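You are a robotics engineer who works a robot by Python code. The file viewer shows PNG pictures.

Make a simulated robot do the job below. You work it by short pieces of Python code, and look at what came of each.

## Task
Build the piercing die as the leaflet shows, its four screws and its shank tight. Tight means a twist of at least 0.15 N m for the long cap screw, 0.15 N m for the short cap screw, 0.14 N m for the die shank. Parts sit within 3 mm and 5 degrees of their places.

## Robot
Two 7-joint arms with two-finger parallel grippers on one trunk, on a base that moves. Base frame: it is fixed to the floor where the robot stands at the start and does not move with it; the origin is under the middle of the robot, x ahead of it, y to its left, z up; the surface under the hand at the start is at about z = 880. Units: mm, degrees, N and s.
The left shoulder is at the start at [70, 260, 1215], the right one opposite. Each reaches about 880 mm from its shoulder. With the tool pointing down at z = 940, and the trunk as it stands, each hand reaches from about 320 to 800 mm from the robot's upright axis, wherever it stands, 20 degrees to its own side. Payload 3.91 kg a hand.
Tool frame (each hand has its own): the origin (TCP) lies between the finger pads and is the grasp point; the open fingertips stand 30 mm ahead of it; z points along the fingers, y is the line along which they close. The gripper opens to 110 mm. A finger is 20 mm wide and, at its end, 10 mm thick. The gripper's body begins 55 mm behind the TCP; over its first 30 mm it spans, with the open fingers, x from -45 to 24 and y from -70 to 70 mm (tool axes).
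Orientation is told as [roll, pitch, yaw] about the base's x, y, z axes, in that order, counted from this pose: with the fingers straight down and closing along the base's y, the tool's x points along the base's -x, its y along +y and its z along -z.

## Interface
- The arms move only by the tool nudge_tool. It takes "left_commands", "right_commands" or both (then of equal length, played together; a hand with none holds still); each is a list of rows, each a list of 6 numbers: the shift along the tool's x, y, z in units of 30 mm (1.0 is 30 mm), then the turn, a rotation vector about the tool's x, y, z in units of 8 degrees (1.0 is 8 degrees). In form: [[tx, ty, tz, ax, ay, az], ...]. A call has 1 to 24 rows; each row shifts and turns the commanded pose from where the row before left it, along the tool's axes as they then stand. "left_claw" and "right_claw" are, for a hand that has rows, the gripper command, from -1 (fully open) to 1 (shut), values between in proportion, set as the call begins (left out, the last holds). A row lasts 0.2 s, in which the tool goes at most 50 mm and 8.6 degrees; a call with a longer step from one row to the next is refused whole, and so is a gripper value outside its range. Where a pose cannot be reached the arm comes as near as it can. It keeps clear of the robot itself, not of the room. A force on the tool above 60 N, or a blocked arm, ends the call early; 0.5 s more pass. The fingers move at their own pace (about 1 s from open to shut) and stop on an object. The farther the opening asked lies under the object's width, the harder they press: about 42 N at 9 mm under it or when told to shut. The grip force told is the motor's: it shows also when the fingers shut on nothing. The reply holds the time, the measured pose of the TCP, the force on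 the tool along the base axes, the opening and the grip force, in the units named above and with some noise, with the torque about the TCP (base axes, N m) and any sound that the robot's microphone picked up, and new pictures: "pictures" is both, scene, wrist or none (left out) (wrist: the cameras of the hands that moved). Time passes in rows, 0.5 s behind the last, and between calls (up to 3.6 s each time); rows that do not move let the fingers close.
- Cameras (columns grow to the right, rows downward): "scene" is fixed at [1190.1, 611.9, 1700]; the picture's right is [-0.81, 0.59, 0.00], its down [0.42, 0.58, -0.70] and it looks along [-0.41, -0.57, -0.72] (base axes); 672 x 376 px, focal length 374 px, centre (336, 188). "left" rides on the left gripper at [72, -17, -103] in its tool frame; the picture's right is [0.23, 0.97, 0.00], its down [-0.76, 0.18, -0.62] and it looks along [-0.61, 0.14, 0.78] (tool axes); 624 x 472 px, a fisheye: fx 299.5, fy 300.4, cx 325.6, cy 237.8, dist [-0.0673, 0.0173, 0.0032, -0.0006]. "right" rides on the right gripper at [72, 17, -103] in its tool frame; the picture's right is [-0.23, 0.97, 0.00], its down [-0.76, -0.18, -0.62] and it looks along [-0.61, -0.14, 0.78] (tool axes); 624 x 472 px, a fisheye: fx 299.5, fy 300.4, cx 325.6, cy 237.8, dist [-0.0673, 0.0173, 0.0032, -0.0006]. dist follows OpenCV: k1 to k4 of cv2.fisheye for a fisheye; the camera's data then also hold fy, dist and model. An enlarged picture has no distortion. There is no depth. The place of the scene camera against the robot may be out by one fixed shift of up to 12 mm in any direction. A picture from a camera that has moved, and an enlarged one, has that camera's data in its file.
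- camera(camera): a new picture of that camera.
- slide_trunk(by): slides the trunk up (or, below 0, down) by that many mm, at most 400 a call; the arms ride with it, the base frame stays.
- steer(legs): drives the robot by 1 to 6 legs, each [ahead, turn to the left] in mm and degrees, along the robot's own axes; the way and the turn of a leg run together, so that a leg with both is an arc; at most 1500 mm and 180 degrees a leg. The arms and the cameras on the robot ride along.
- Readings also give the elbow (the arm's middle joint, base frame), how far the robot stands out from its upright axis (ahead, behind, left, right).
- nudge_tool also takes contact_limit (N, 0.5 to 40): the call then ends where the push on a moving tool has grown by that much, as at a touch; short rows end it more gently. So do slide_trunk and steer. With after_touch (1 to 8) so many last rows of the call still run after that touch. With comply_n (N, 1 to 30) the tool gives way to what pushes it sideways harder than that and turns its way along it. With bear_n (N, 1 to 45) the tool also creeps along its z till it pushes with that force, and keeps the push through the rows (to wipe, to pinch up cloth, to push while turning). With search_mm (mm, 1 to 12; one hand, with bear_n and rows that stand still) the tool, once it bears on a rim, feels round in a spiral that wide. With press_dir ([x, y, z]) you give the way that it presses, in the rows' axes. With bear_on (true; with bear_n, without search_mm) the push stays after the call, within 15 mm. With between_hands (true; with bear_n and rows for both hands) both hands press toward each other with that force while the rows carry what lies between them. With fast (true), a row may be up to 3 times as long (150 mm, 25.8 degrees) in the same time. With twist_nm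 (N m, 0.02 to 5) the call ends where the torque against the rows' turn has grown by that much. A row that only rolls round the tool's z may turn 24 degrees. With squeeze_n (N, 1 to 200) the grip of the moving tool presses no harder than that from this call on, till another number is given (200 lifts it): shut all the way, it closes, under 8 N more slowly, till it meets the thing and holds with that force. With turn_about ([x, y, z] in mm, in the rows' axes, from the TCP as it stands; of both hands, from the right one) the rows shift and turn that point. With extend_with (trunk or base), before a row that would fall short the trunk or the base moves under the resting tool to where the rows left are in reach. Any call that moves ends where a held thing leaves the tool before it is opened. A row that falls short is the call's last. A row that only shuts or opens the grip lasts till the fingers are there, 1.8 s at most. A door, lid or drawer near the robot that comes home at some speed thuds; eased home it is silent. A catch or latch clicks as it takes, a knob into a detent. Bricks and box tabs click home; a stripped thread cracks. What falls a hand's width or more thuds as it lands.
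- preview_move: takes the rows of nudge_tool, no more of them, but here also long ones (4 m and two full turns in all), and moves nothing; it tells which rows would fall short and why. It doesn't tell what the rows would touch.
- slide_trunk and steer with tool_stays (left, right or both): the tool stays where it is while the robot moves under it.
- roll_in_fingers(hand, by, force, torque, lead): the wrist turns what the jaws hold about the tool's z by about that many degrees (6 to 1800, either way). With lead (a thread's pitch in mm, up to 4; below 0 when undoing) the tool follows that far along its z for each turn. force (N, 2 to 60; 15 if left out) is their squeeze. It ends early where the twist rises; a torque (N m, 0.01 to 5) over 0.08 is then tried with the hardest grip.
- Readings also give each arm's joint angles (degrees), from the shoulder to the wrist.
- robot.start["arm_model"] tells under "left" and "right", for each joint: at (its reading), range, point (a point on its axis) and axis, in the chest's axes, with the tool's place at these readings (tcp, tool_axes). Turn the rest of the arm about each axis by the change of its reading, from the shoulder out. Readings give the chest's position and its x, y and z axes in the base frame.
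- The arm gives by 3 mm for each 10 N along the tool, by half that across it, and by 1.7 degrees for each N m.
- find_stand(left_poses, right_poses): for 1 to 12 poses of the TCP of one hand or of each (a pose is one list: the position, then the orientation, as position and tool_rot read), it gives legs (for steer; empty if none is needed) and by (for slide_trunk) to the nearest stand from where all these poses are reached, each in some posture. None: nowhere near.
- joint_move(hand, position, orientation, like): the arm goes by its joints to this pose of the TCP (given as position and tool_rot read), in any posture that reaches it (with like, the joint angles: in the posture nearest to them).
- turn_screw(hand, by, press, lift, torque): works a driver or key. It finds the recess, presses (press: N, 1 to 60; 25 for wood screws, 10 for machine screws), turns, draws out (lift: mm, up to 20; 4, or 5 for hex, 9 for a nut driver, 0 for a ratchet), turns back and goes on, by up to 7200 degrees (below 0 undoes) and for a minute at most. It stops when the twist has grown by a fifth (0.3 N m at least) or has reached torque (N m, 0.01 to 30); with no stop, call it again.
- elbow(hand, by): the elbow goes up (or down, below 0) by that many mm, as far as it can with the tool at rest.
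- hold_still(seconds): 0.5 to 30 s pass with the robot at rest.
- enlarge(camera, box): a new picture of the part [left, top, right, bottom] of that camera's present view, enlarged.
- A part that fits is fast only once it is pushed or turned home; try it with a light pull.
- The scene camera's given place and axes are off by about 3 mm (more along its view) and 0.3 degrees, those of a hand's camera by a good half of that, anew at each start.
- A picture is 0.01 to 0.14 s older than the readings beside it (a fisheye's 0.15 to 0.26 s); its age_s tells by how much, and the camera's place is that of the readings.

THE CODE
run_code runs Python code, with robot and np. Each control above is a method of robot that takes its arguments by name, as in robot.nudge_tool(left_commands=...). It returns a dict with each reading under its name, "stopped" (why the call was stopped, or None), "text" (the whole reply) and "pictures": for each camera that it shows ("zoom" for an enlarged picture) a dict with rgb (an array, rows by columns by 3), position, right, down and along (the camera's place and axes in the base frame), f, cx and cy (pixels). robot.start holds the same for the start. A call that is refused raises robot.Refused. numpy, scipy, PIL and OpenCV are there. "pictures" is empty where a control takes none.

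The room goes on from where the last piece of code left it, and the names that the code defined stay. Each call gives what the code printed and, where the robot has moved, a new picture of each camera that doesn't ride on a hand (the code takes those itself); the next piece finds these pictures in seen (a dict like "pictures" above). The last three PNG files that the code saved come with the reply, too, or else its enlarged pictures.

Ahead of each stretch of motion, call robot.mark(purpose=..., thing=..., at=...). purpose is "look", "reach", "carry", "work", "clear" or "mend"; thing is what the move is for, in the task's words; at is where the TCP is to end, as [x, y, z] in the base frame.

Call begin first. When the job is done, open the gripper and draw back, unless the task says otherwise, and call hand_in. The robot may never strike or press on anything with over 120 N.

Request:
begin()

```text
The code runs in /workdir/runs/start0.
time_s: 0.0
left_position: [526.9, 349.7, 1127.2]
left_tool_rot: [-0.1, 0.1, 0.1]
left_wrist_force: [0.0, -0.1, 0.3]
left_wrist_torque: [-0.07, -0.02, 0.01]
left_finger_gap: 110.0
left_finger_force: 0.1
left_joint angles: [128.3, 39.6, -119.7, 96.2, -83.6, 28.1, 140.6]
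left_elbow: [324.2, 478.3, 1390.9]
right_position: [379.7, -72.3, 1207.4]
right_tool_rot: [0.0, 0.0, 0.0]
right_wrist_force: [-0.2, -0.5, 0.1]
right_wrist_torque: [-0.02, 0.01, 0.02]
right_finger_gap: 109.9
right_finger_force: 0.0
right_joint angles: [129.7, 13.7, -85.6, 116.0, -83.6, 40.6, -163.8]
right_elbow: [353.4, -317.4, 1456.3]
trunk travel left (down, up): [-725.0, 215.0]
robot x, y, heading: [4.3, 0.6, 0.1]
stands out: [581.0, 284.0, 563.0, 382.0]
chest position: [0.0, 1.0, 1214.6]
chest axes: [[1.0, 0.0, -0.0002], [0.0, 1.0, -0.0001], [0.0002, 0.0001, 1.0]]
at 0 s; pictures: scene
```

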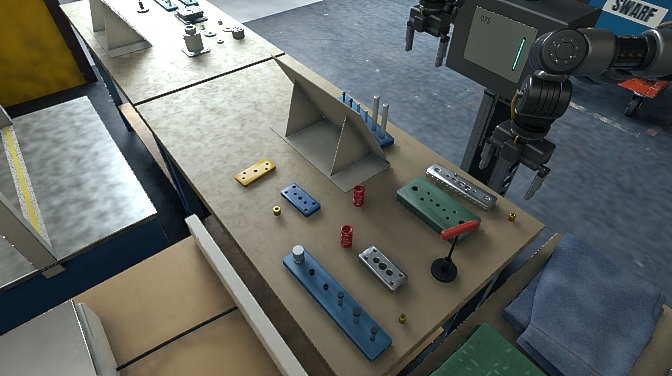

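```python
from PIL import Image
import json
print(robot.start.keys())
print(robot.start['arm_model'])
print(robot.start['text'])
def save(p,name,s=1):
    im=Image.fromarray(p['rgb'])
    if s!=1: im=im.resize((int(im.width*s),int(im.height*s)),Image.LANCZOS)
    im.save(name)
pl=robot.camera(camera='left'); pr=robot.camera(camera='right')
print(pl['text'])
for k,v in pl['pictures']['left'].items():
    if k!='rgb': print(k,v)
save(pl['pictures']['left'],'l.png',2); save(pr['pictures']['right'],'r.png',2)
z=robot.enlarge(camera='scene',box=[220,50,560,376])
print({k:v for k,v in z['pictures']['zoom'].items() if k!='rgb'}, z['pictures']['zoom']['rgb'].shape)
save(z['pictures']['zoom'],'z.png')
```

```text
dict_keys(['stopped', 'text', 'time_s', 'left_position', 'left_tool_rot', 'left_wrist_force', 'left_wrist_torque', 'left_finger_gap', 'left_finger_force', 'left_joint angles', 'left_elbow', 'right_position', 'right_tool_rot', 'right_wrist_force', 'right_wrist_torque', 'right_finger_gap', 'right_finger_force', 'right_joint angles', 'right_elbow', 'trunk travel left (down, up)', 'robot x, y, heading', 'stands out', 'chest position', 'chest axes', 'pictures', 'arm_model'])
{'left': {'at': [128.31, 39.56, -119.74, 96.19, -83.65, 28.05, 140.57], 'range': [[-66.0, 170.0], [-23.0, 147.0], [-147.0, 147.0], [2.0, 144.0], [-84.0, 84.0], [-115.0, 115.0], [-172.0, 172.0]], 'point': [[69.8, 187.6, 0.1], [69.8, 260.0, 0.1], [138.5, 332.3, 54.4], [321.7, 480.2, 179.6], [498.7, 327.2, 171.5], [526.9, 350.4, 103.1], [526.9, 350.4, 48.1]], 'axis': [[0.0, -1.0, -0.0001], [-0.62, -0.0001, 0.7846], [-0.6049, -0.6368, -0.4781], [0.2905, 0.3825, -0.8771], [-0.6814, -0.5609, -0.4703], [-0.6356, 0.772, 0.0001], [0.0, -0.0001, 1.0]], 'slides': [False, False, False, False, False, False, False], 'tcp':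 [526.9, 350.4, -86.9], 'tool_axes': [[-1.0, -0.0005, 0.0], [-0.0005, 1.0, 0.0001], [0.0, 0.0001, -1.0]]}, 'right': {'at': [129.72, 13.71, -85.58, 116.02, -83.65, 40.55, -163.79], 'range': [[-66.0, 170.0], [-23.0, 147.0], [-147.0, 147.0], [2.0, 144.0], [-84.0, 84.0], [-115.0, 115.0], [-172.0, 172.0]], 'point': [[69.8, -187.9, 0.1], [69.8, -260.3, 0.1], [154.6, -287.2, 70.5], [356.6, -320.0, 241.5], [330.8, -87.3, 242.4], [379.2, -73.1, 183.5], [379.2, -73.1, 128.5]], 'axis': [[0.0, -1.0, -0.0001], [0.6392, 0.0001, -0.7691], [0.7472, -0.2371, 0.6209], [-0.6513, -0.0749, 0.7551], [0.7296, 0.2119, 0.6503], [-0.2795, 0.9602, 0.0007], [0.0, 0.0007, -1.0]], 'slides': [False, False, False, False, False, False, False], 'tcp': [379.2, -73.0, -6.5], 'tool_axes': [[-1.0, -0.0003, 0.0], [-0.0003, 1.0, 0.0007], [0.0, 0.0007, -1.0]]}}
time_s: 0.0
left_position: [526.9, 349.7, 1127.2]
left_tool_rot: [-0.1, 0.1, 0.1]
left_wrist_force: [0.0, -0.1, 0.3]
left_wrist_torque: [-0.07, -0.02, 0.01]
left_finger_gap: 110.0
left_finger_force: 0.1
left_joint angles: [128.3, 39.6, -119.7, 96.2, -83.6, 28.1, 140.6]
left_elbow: [324.2, 478.3, 1390.9]
right_position: [379.7, -72.3, 1207.4]
right_tool_rot: [0.0, 0.0, 0.0]
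right_wrist_force: [-0.2, -0.5, 0.1]
right_wrist_torque: [-0.02, 0.01, 0.02]
right_finger_gap: 109.9
right_finger_force: 0.0
right_joint angles: [129.7, 13.7, -85.6, 116.0, -83.6, 40.6, -163.8]
right_elbow: [353.4, -317.4, 1456.3]
trunk travel left (down, up): [-725.0, 215.0]
robot x, y, heading: [4.3, 0.6, 0.1]
stands out: [581.0, 284.0, 563.0, 382.0]
chest position: [0.0, 1.0, 1214.6]
chest axes: [[1.0, 0.0, -0.0002], [0.0, 1.0, -0.0001], [0.0002, 0.0001, 1.0]]
taken
position [ 455.6  333.8 1230.2]
right [-2.286e-01  9.735e-01 -3.000e-04]
down [0.7619 0.1791 0.6224]
along [ 0.6059  0.1421 -0.7827]
f 299.5
cx 325.6
cy 237.8
fy 300.4
dist [-0.0673  0.0173  0.0032 -0.0006]
model fisheye
age_s 0.168
{'position': array([1190.1,  611.9, 1700. ]), 'right': array([-0.8106,  0.5857,  0.    ]), 'down': array([ 0.4199,  0.5811, -0.6971]), 'along': array([-0.4083, -0.5651, -0.7169]), 'f': 430.9, 'cx': 284.5, 'cy': 159.2, 'age_s': 0.07} (376, 672, 3)
at 0 s; pictures: l.png, r.png, z.png
```

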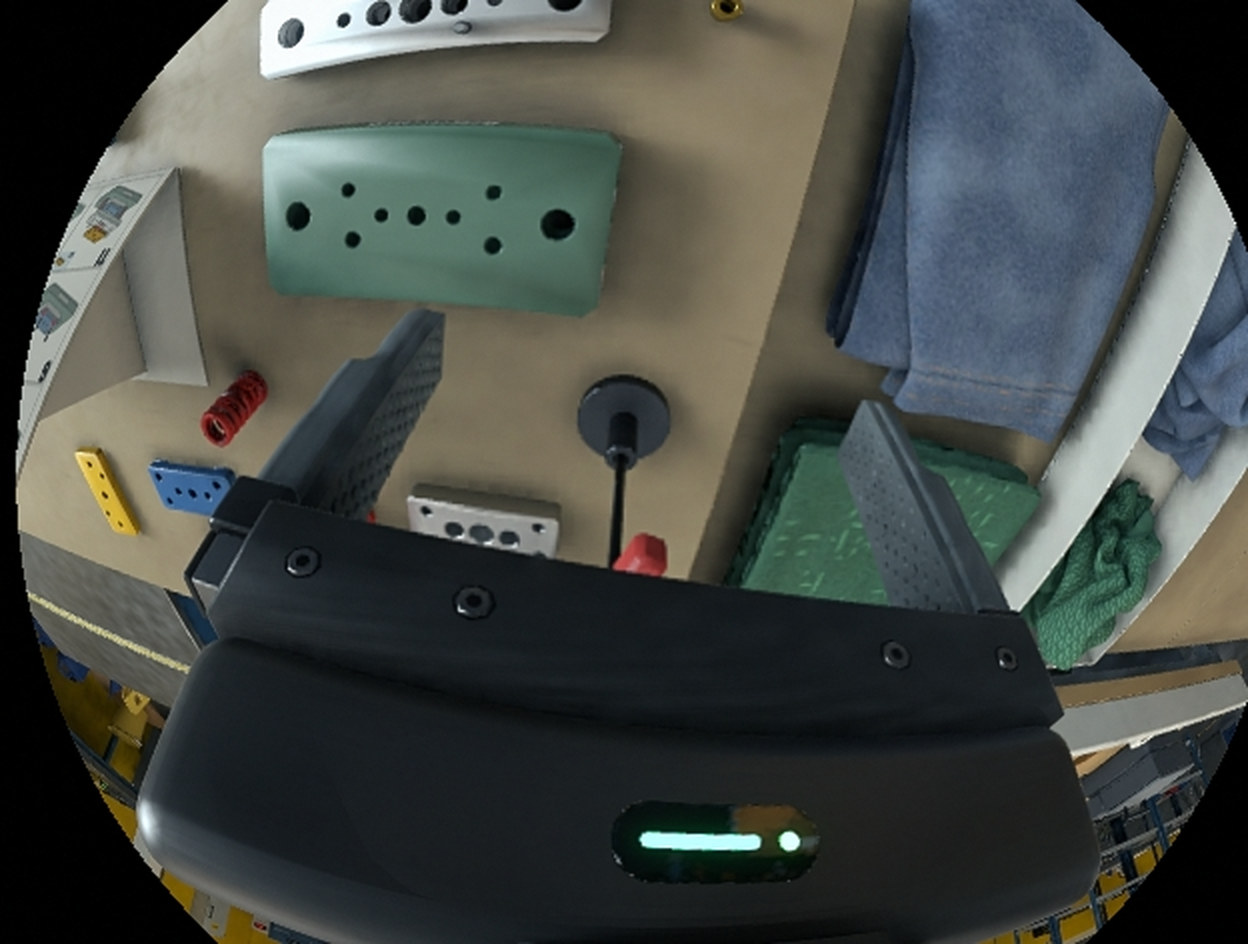

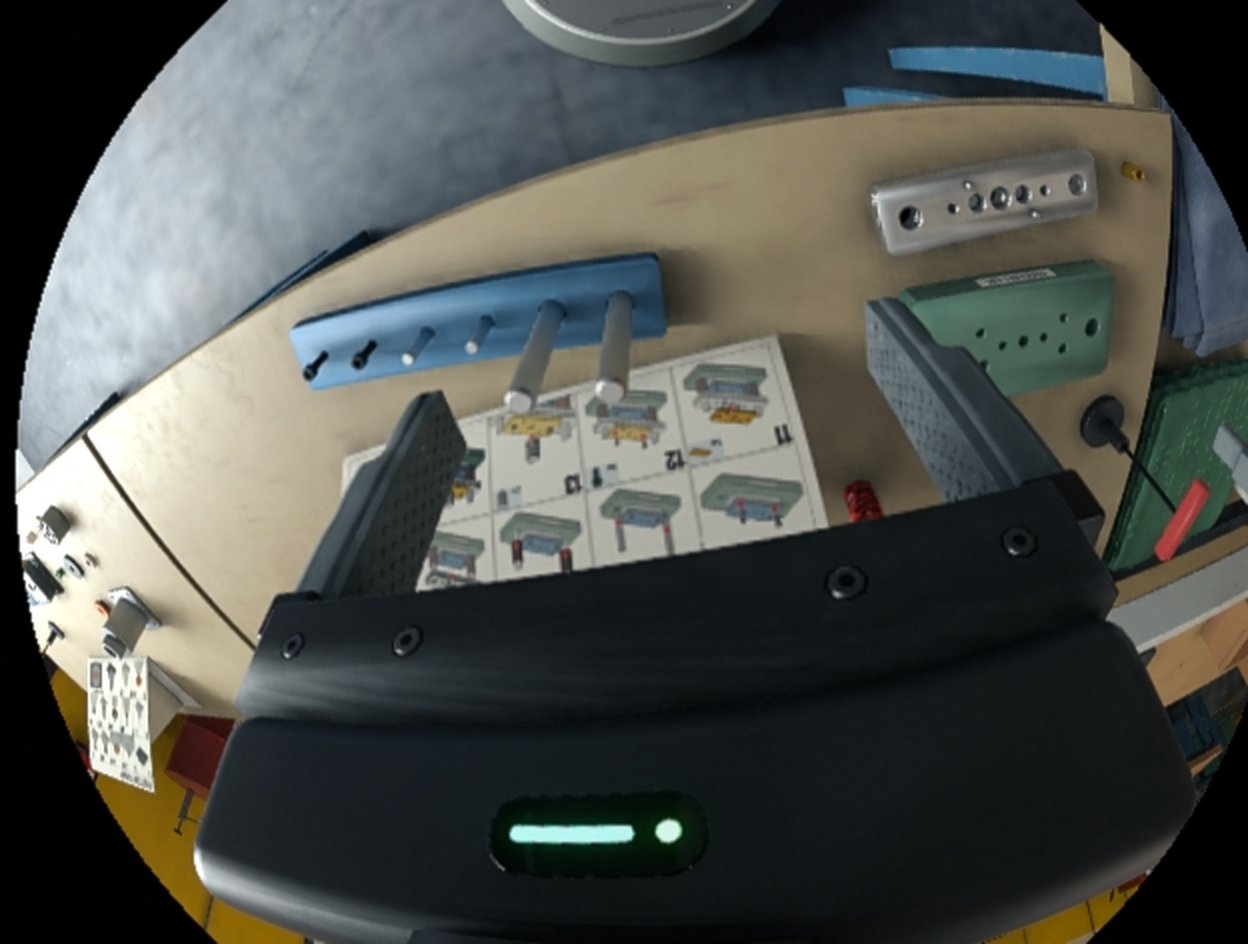

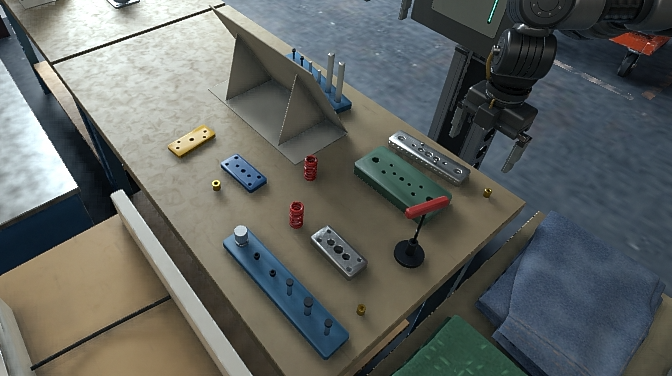

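```python
def zoom(cam,box,name,s=1,rot=False):
    z=robot.enlarge(camera=cam,box=box)['pictures']['zoom']
    im=Image.fromarray(z['rgb'])
    if s!=1: im=im.resize((int(im.width*s),int(im.height*s)),Image.LANCZOS)
    if rot: im=im.rotate(180)
    im.save(name)
    return z
z1=zoom('right',[210,150,420,308],'a.png',2,True)
z2=zoom('scene',[270,220,420,370],'b.png',2)
z3=zoom('scene',[380,150,530,290],'c.png',2)
for z in (z1,z2,z3): print({k:v for k,v in z.items() if k!='rgb'}, z['rgb'].shape)
```

```text
{'position': array([ 305.9,  -55.6, 1310.6]), 'right': array([2.288e-01, 9.735e-01, 5.000e-04]), 'down': array([ 0.7621, -0.1795,  0.6221]), 'along': array([ 0.6057, -0.1419, -0.7829]), 'f': 813.0, 'cx': 346.6, 'cy': 339.6, 'age_s': 0.26} (624, 624, 3)
{'position': array([1190.1,  611.9, 1700. ]), 'right': array([-0.8106,  0.5857,  0.    ]), 'down': array([ 0.4199,  0.5811, -0.6971]), 'along': array([-0.4083, -0.5651, -0.7169]), 'f': 936.5, 'cx': 313.4, 'cy': -80.2, 'age_s': 0.07} (376, 672, 3)
{'position': array([1190.1,  611.9, 1700. ]), 'right': array([-0.8106,  0.5857,  0.    ]), 'down': array([ 0.4199,  0.5811, -0.6971]), 'along': array([-0.4083, -0.5651, -0.7169]), 'f': 1003.4, 'cx': 16.4, 'cy': 102.1, 'age_s': 0.07} (376, 672, 3)
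at 0 s; pictures: a.png, b.png, c.png
```

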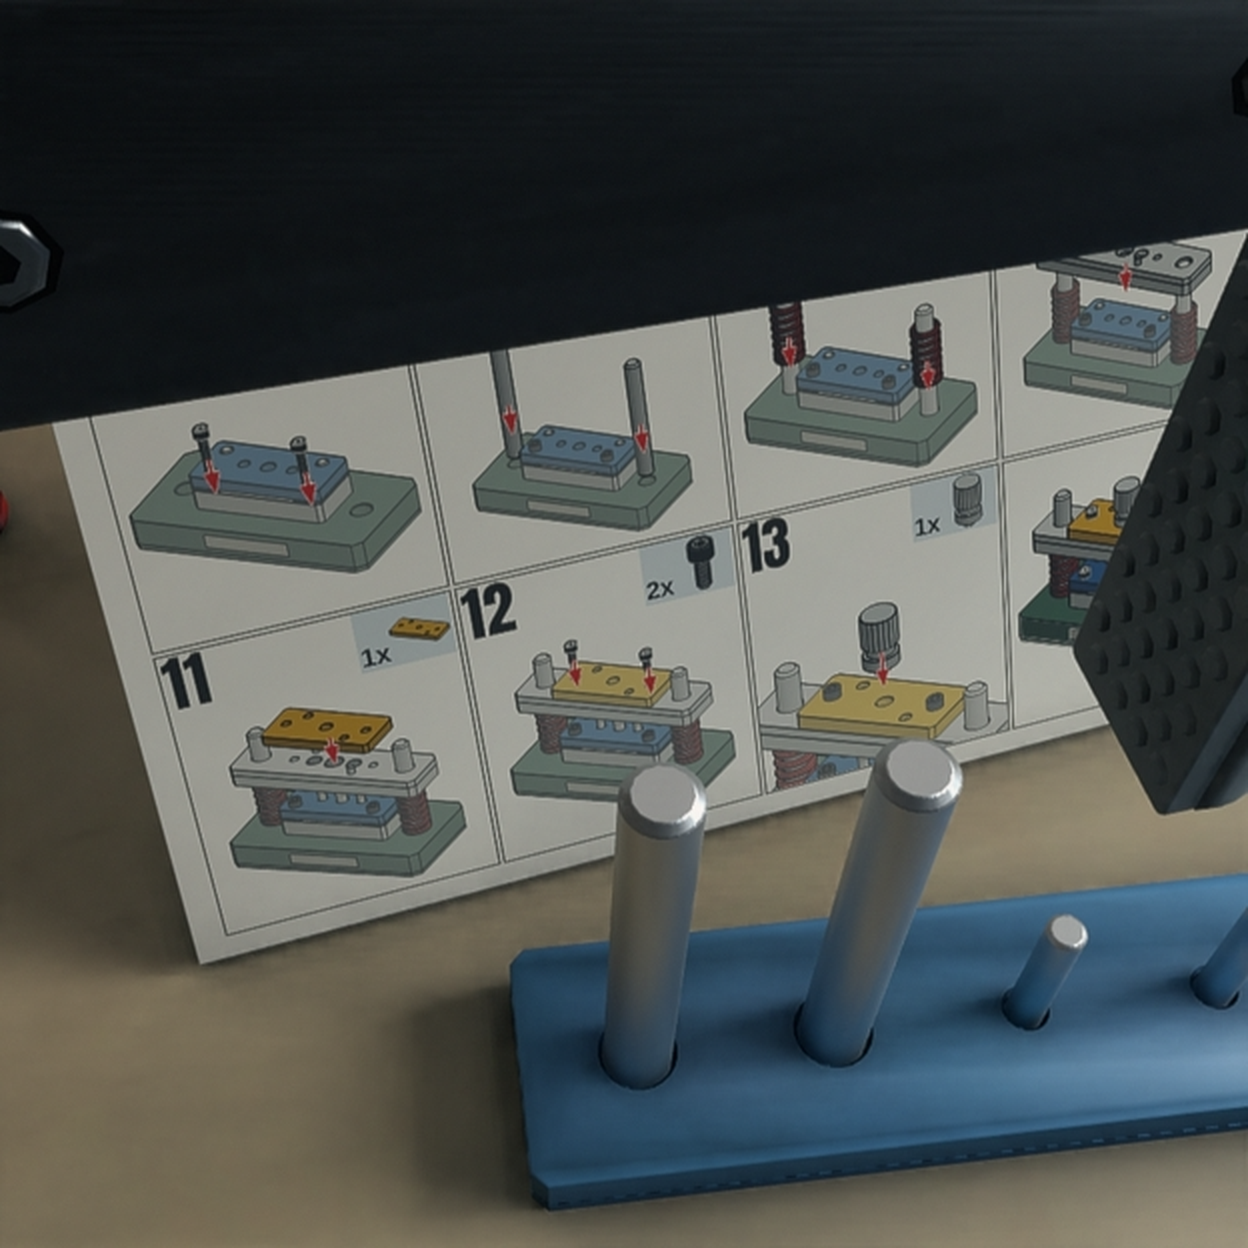

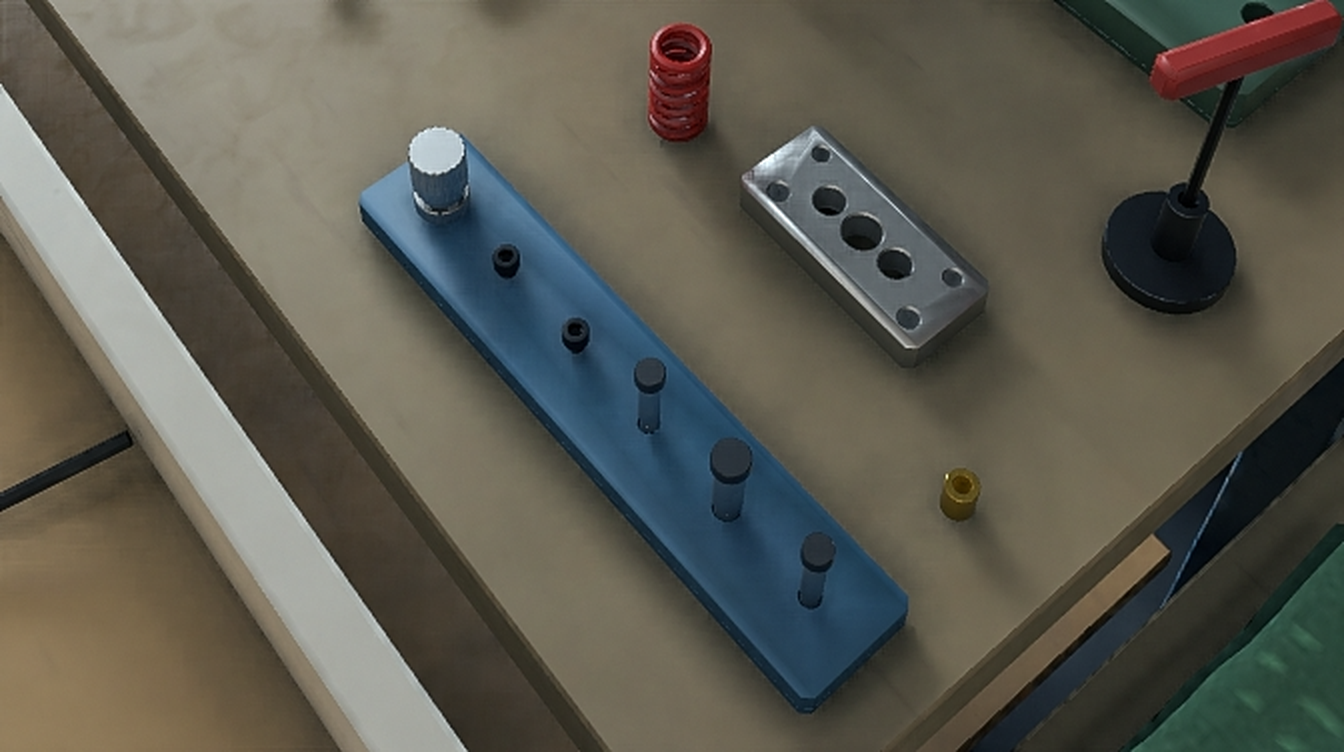

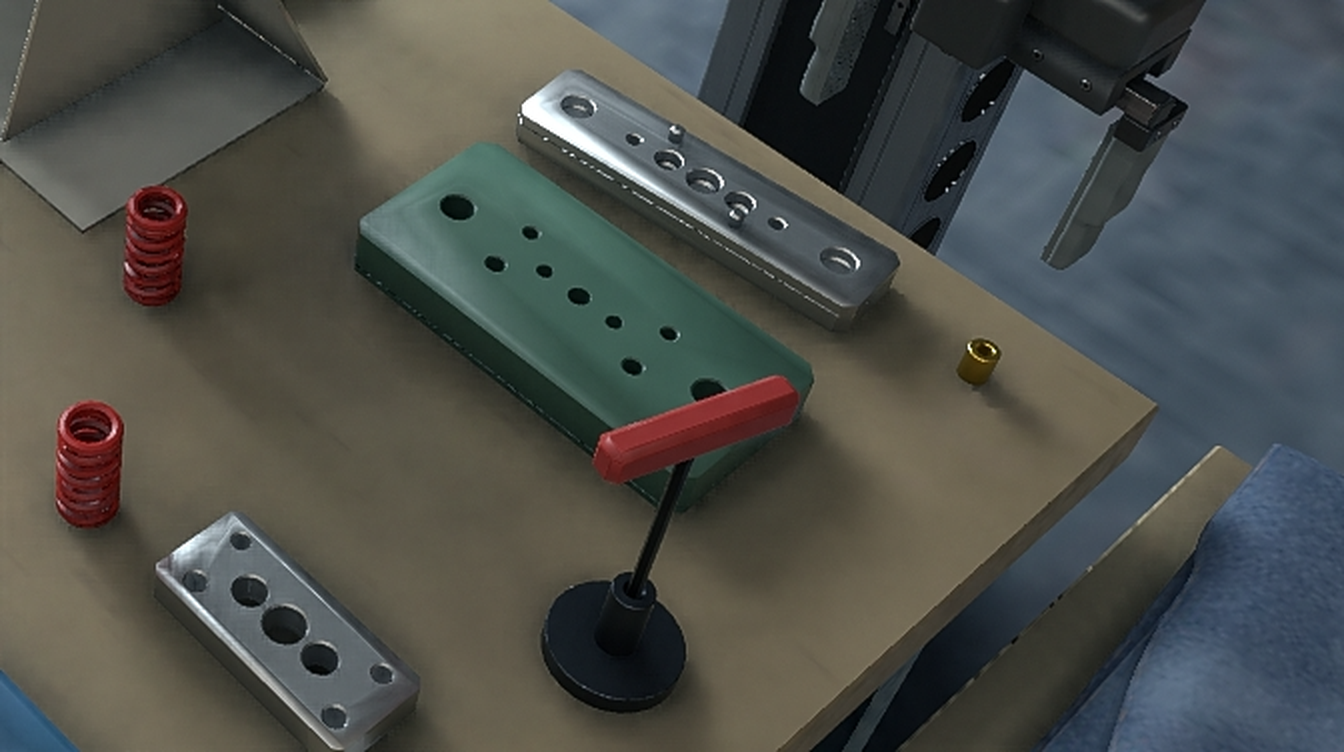

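```python
import cv2
from scipy.spatial.transform import Rotation as Rot, Slerp
R0=np.diag([-1.,1,-1])
def rpy2R(r): return Rot.from_euler('xyz',r,degrees=True).as_matrix()@R0
def R2rpy(R): return Rot.from_matrix(R@R0).as_euler('xyz',degrees=True)
def ray(p,u,v):
    f=p['f']; fy=p.get('fy',f)
    x=(u-p['cx'])/f; y=(v-p['cy'])/fy
    if p.get('model')=='fisheye':
        q=cv2.fisheye.undistortPoints(np.array([[[x,y]]],float),np.eye(3),np.array(p['dist'],float))
        x,y=q[0,0]
    d=np.array(p['right'])*x+np.array(p['down'])*y+np.array(p['along'])
    return np.array(p['position'],float),d/np.linalg.norm(d)
def hit(p,u,v,z):
    o,d=ray(p,u,v); return o+d*(z-o[2])/d[2]
def proj(p,X):
    X=np.atleast_2d(np.array(X,float))-np.array(p['position'])
    c=np.stack([X@np.array(p['right']),X@np.array(p['down']),X@np.array(p['along'])],1)
    f=p['f']; fy=p.get('fy',f)
    if p.get('model')=='fisheye':
        r=np.hypot(c[:,0],c[:,1]); th=np.arctan2(r,c[:,2]); k=p['dist']
        td=th*(1+k[0]*th**2+k[1]*th**4+k[2]*th**6+k[3]*th**8)
        s=td/np.maximum(r,1e-9)
        return np.stack([c[:,0]*s*f+p['cx'],c[:,1]*s*fy+p['cy']],1)
    return np.stack([c[:,0]/c[:,2]*f+p['cx'],c[:,1]/c[:,2]*fy+p['cy']],1)
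def tri(obs):
    A=np.zeros((3,3));b=np.zeros(3);rs=[]
    for p,u,v in obs:
        o,d=ray(p,u,v);M=np.eye(3)-np.outer(d,d);A+=M;b+=M@o;rs.append((o,M))
    X=np.linalg.solve(A,b)
    return X,[round(float(np.linalg.norm(M@(X-o))),2) for o,M in rs]
np.set_printoptions(precision=2,suppress=True,linewidth=150)
S=robot.start['pictures']['scene']
for n,(u,v,z) in dict(yellow=(256,172,888),blue=(300,199,890),bush1=(277,209,895),spring1=(359,204,880),spring2=(346,244,880),dieblock=(383,266,896),bush2=(402,317,895),bush3=(512,215,895),base=(438,205,905),top=(461,184,898),keystand=(444,270,888),key=(460,229,1010),shank=(298,250,920),rackend=(376,350,890),post1=(386,104,990),post2=(376,97,990),leafL=(392,163,880),leafbackL=(345,192,880),leafbackR=(271,128,880),corner=(543,226,880),edge=(283,55,880),far=(135,104,880)).items():
    print(n,hit(S,u,v,z))
PL0=pl['pictures']['left'];PR0=pr['pictures']['right']
print(tri([(S,386,104),(PR0,305,194)]),tri([(S,376,97),(PR0,259,199)]))
print(tri([(S,438,205),(PL0,208,107.5),(PR0,512,170)]))
print(hit(PR0,389,168,880),hit(PR0,171,229,880))
```

```text
yellow [ 891.43 -233.62  888.  ]
blue [840.99 -52.01 890.  ]
bush1 [916.81 -53.46 895.  ]
spring1 [706.7   58.29 880.  ]
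spring2 [823.66 150.36 880.  ]
dieblock [796.13 266.88 896.  ]
bush2 [848.37 392.51 895.  ]
bush3 [392.92 352.56 895.  ]
base [541.77 209.68 905.  ]
top [416.85 187.57 898.  ]
keystand [676.28 361.51 888.  ]
key [ 641.11  344.97 1010.  ]
shank [950.11 117.03 920.  ]
rackend [941.33 412.88 890.  ]
post1 [ 415.42 -170.6   990.  ]
post2 [ 414.87 -223.76  990.  ]
leafL [507.55 -19.62 880.  ]
leafbackL [710.88  -4.79 880.  ]
leafbackR [ 736.41 -418.72  880.  ]
corner [342.09 423.01 880.  ]
edge [ 415.49 -883.93  880.  ]
far [1092.61 -867.86  880.  ]
(array([ 461.24, -118.26, 1031.97]), [4.87, 4.87]) (array([ 457.06, -172.01, 1027.81]), [5.3, 5.3])
(array([547.83, 216.53, 910.96]), [3.41, 3.74, 2.96])
[523.52  -2.   880.  ] [ 545.93 -430.86  880.  ]
at 0 s; pictures: none, as the robot has not moved
```

```python
ST=dict(robot.start)
def upd(r):
    for k,v in r.items():
        if k not in('pictures',): ST[k]=v
    return r
def pose(h): return np.array(ST[h+'_position'],float), rpy2R(ST[h+'_tool_rot'])
def mkrows(p,R,wps,step=45,ang=8):
    rows=[]
    for w in wps:
        q,Q=np.array(w[0],float),w[1]
        st=w[2] if len(w)>2 else step
        if Q is None: Q=R
        rv=Rot.from_matrix(R.T@Q).as_rotvec(degrees=True)
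        n=int(max(1,np.ceil(np.linalg.norm(q-p)/st-1e-6),np.ceil(np.linalg.norm(rv)/ang-1e-6)))
        d=(q-p)/n; dR=Rot.from_rotvec(rv/n,degrees=True).as_matrix()
        for i in range(n):
            rows.append([float(x) for x in list(R.T@d/30)+list(rv/n/8)]); R=R@dR
        p=q;R=Q
    return rows
def show(r,h):
    print(h,'t',r['time_s'],'p',np.array(r[h+'_position']),'rot',np.array(r[h+'_tool_rot']),'F',np.array(r[h+'_wrist_force']),'T',np.array(r[h+'_wrist_torque']),'gap',r[h+'_finger_gap'],'gf',r[h+'_finger_force'],'stopped',r['stopped'])
    ks=tuple(k for k in r.keys() if k in robot.start)
    ex=[l for l in r['text'].split('\n') if not any(l.startswith(k+':') for k in ks)]
    if ex: print('   ',' | '.join(ex))
def grip(gap): return float(np.clip(1-2*gap/110,-1,1))
def prev(h,wps,**k):
    p,R=pose(h); rows=mkrows(p,R,wps,**k)
    print(len(rows),'rows:',robot.preview_move(**{h+'_commands':rows})['text'])
r0=rpy2R([0,-40,0])
prev('right',[([420,-195,1250],r0)])
```

```text
5 rows: every row is in reach
at 0 s; pictures: scene
```

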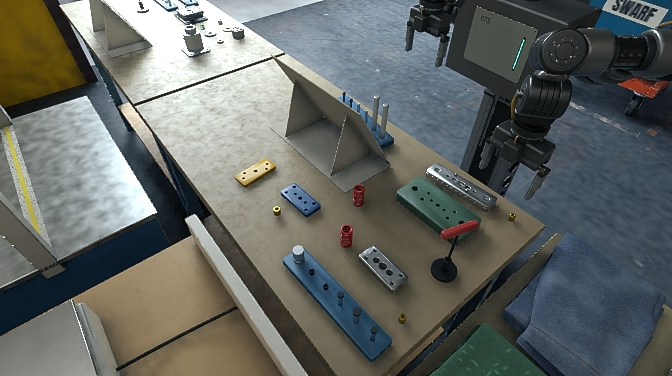

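```python
def go(h,wps,gap=None,step=45,ang=8,hold=0,quiet=False,**kw):
    p,R=pose(h); rows=mkrows(p,R,wps,step,ang)+[[0.]*6]*hold
    r=None
    while rows:
        a={h+'_commands':rows[:24]}; rows=rows[24:]
        if gap is not None: a[h+'_claw']=grip(gap)
        r=upd(robot.nudge_tool(**a,**kw))
        if r['stopped']: break
    if not quiet: show(r,h)
    return r
def cam(c): return robot.camera(camera=c)['pictures'][c]
robot.mark(purpose='look',thing='leaflet',at=[420,-195,1250])
go('right',[([420,-195,1250],r0)],step=35,ang=7)
PR1=cam('right'); Image.fromarray(PR1['rgb']).resize((1248,944),Image.LANCZOS).rotate(180).save('r.png')
```

```text
right t 1.7 p [ 419.7 -196.3 1249.8] rot [  0.1 -40.2   0.2] F [ 0.2 -1.2  0.4] T [-0.02  0.01  0.04] gap 109.9 gf 0.1 stopped None
    right joints allow a turn about the tool's z of: [330.0, -10.0]
at 2 s; pictures: scene, r.png
```

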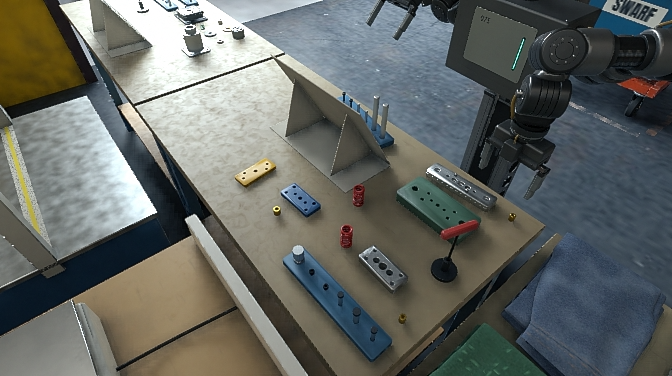

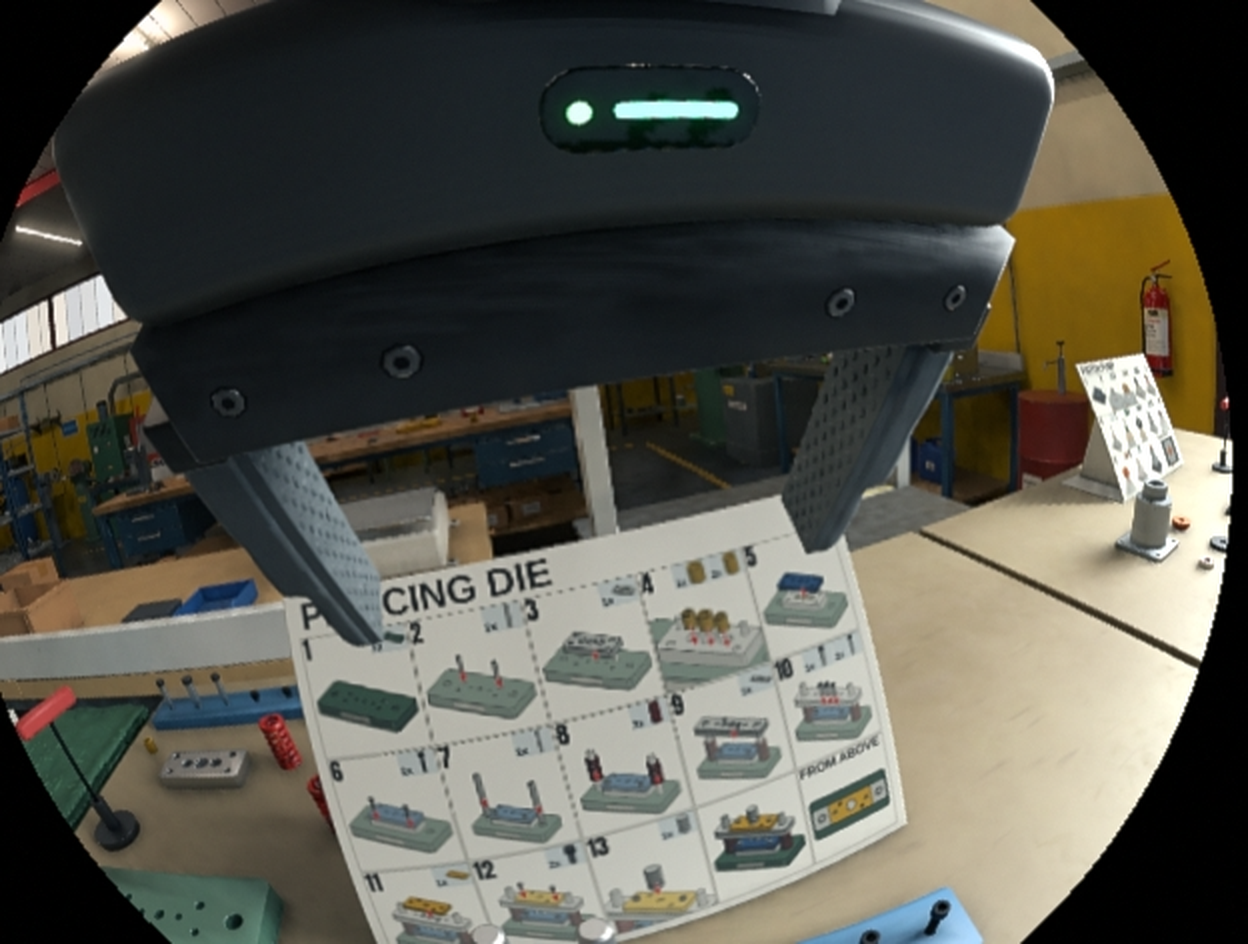

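```python
def zr(X0,Y0,X1,Y1,name,c='right',s=2):
    return zoom(c,[int((1248-X1)/2),int((944-Y1)/2),int((1248-X0)/2),int((944-Y0)/2)],name,s,True)
_=zr(300,570,540,800,'a.png');_=zr(520,530,760,740,'b.png');_=zr(690,510,900,720,'c.png')
```

```text
at 2 s; pictures: a.png, b.png, c.png
```

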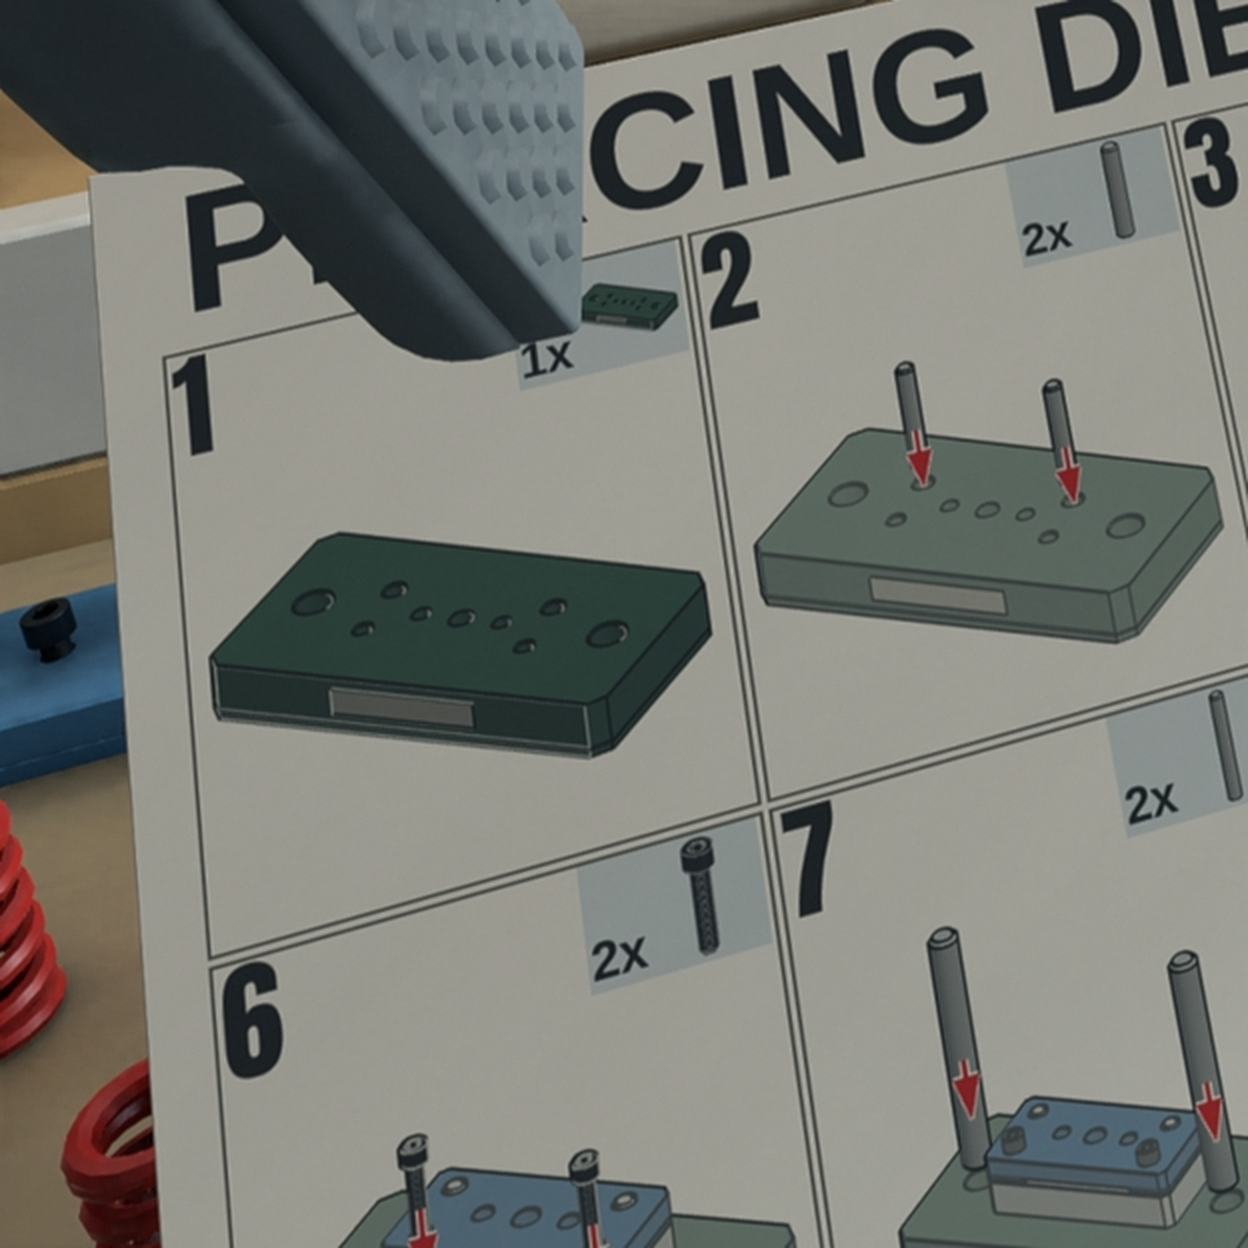

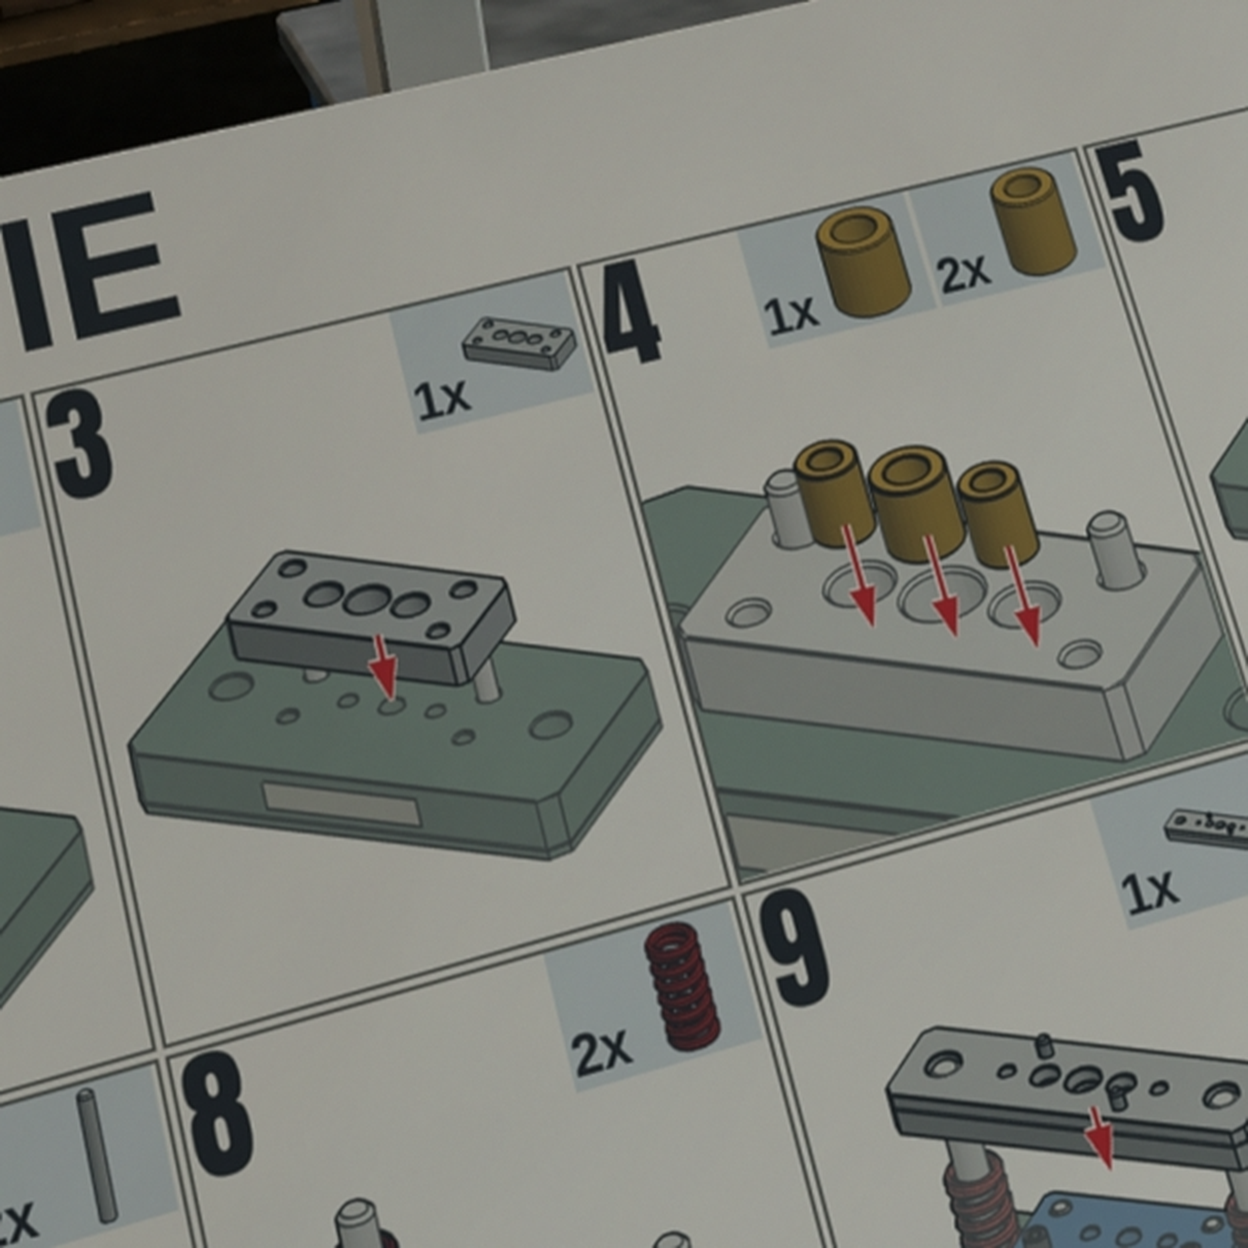

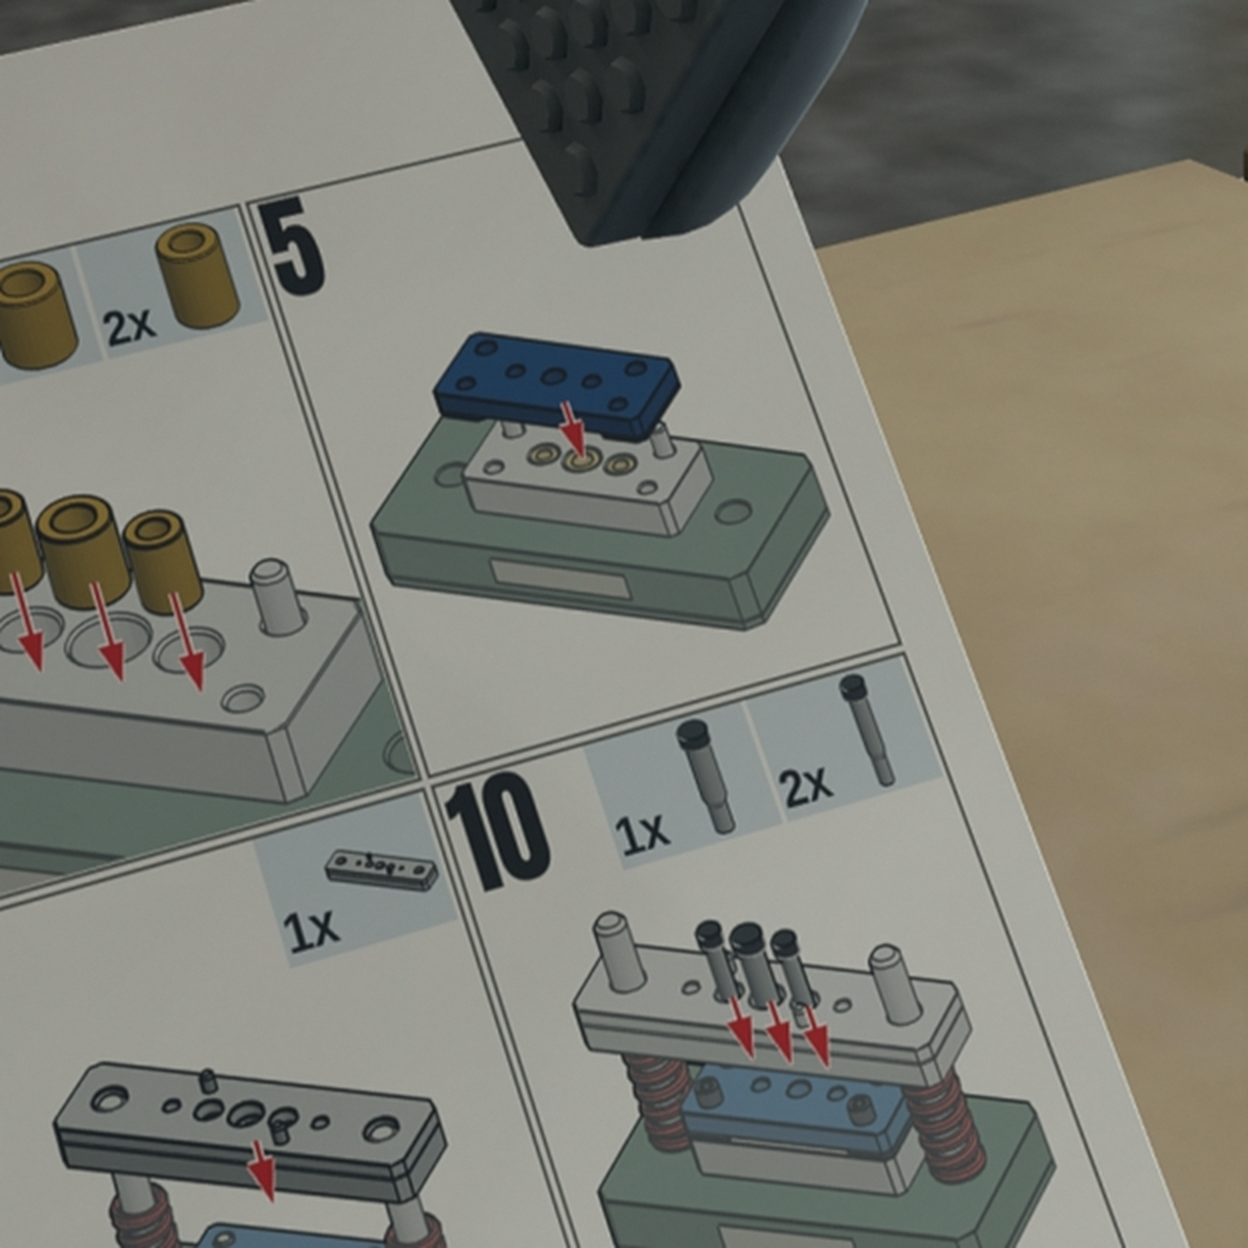

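```python
_=zr(330,720,570,930,'a.png');_=zr(570,650,800,860,'b.png');_=zr(700,650,910,880,'c.png')
```

```text
at 2 s; pictures: a.png, b.png, c.png
```

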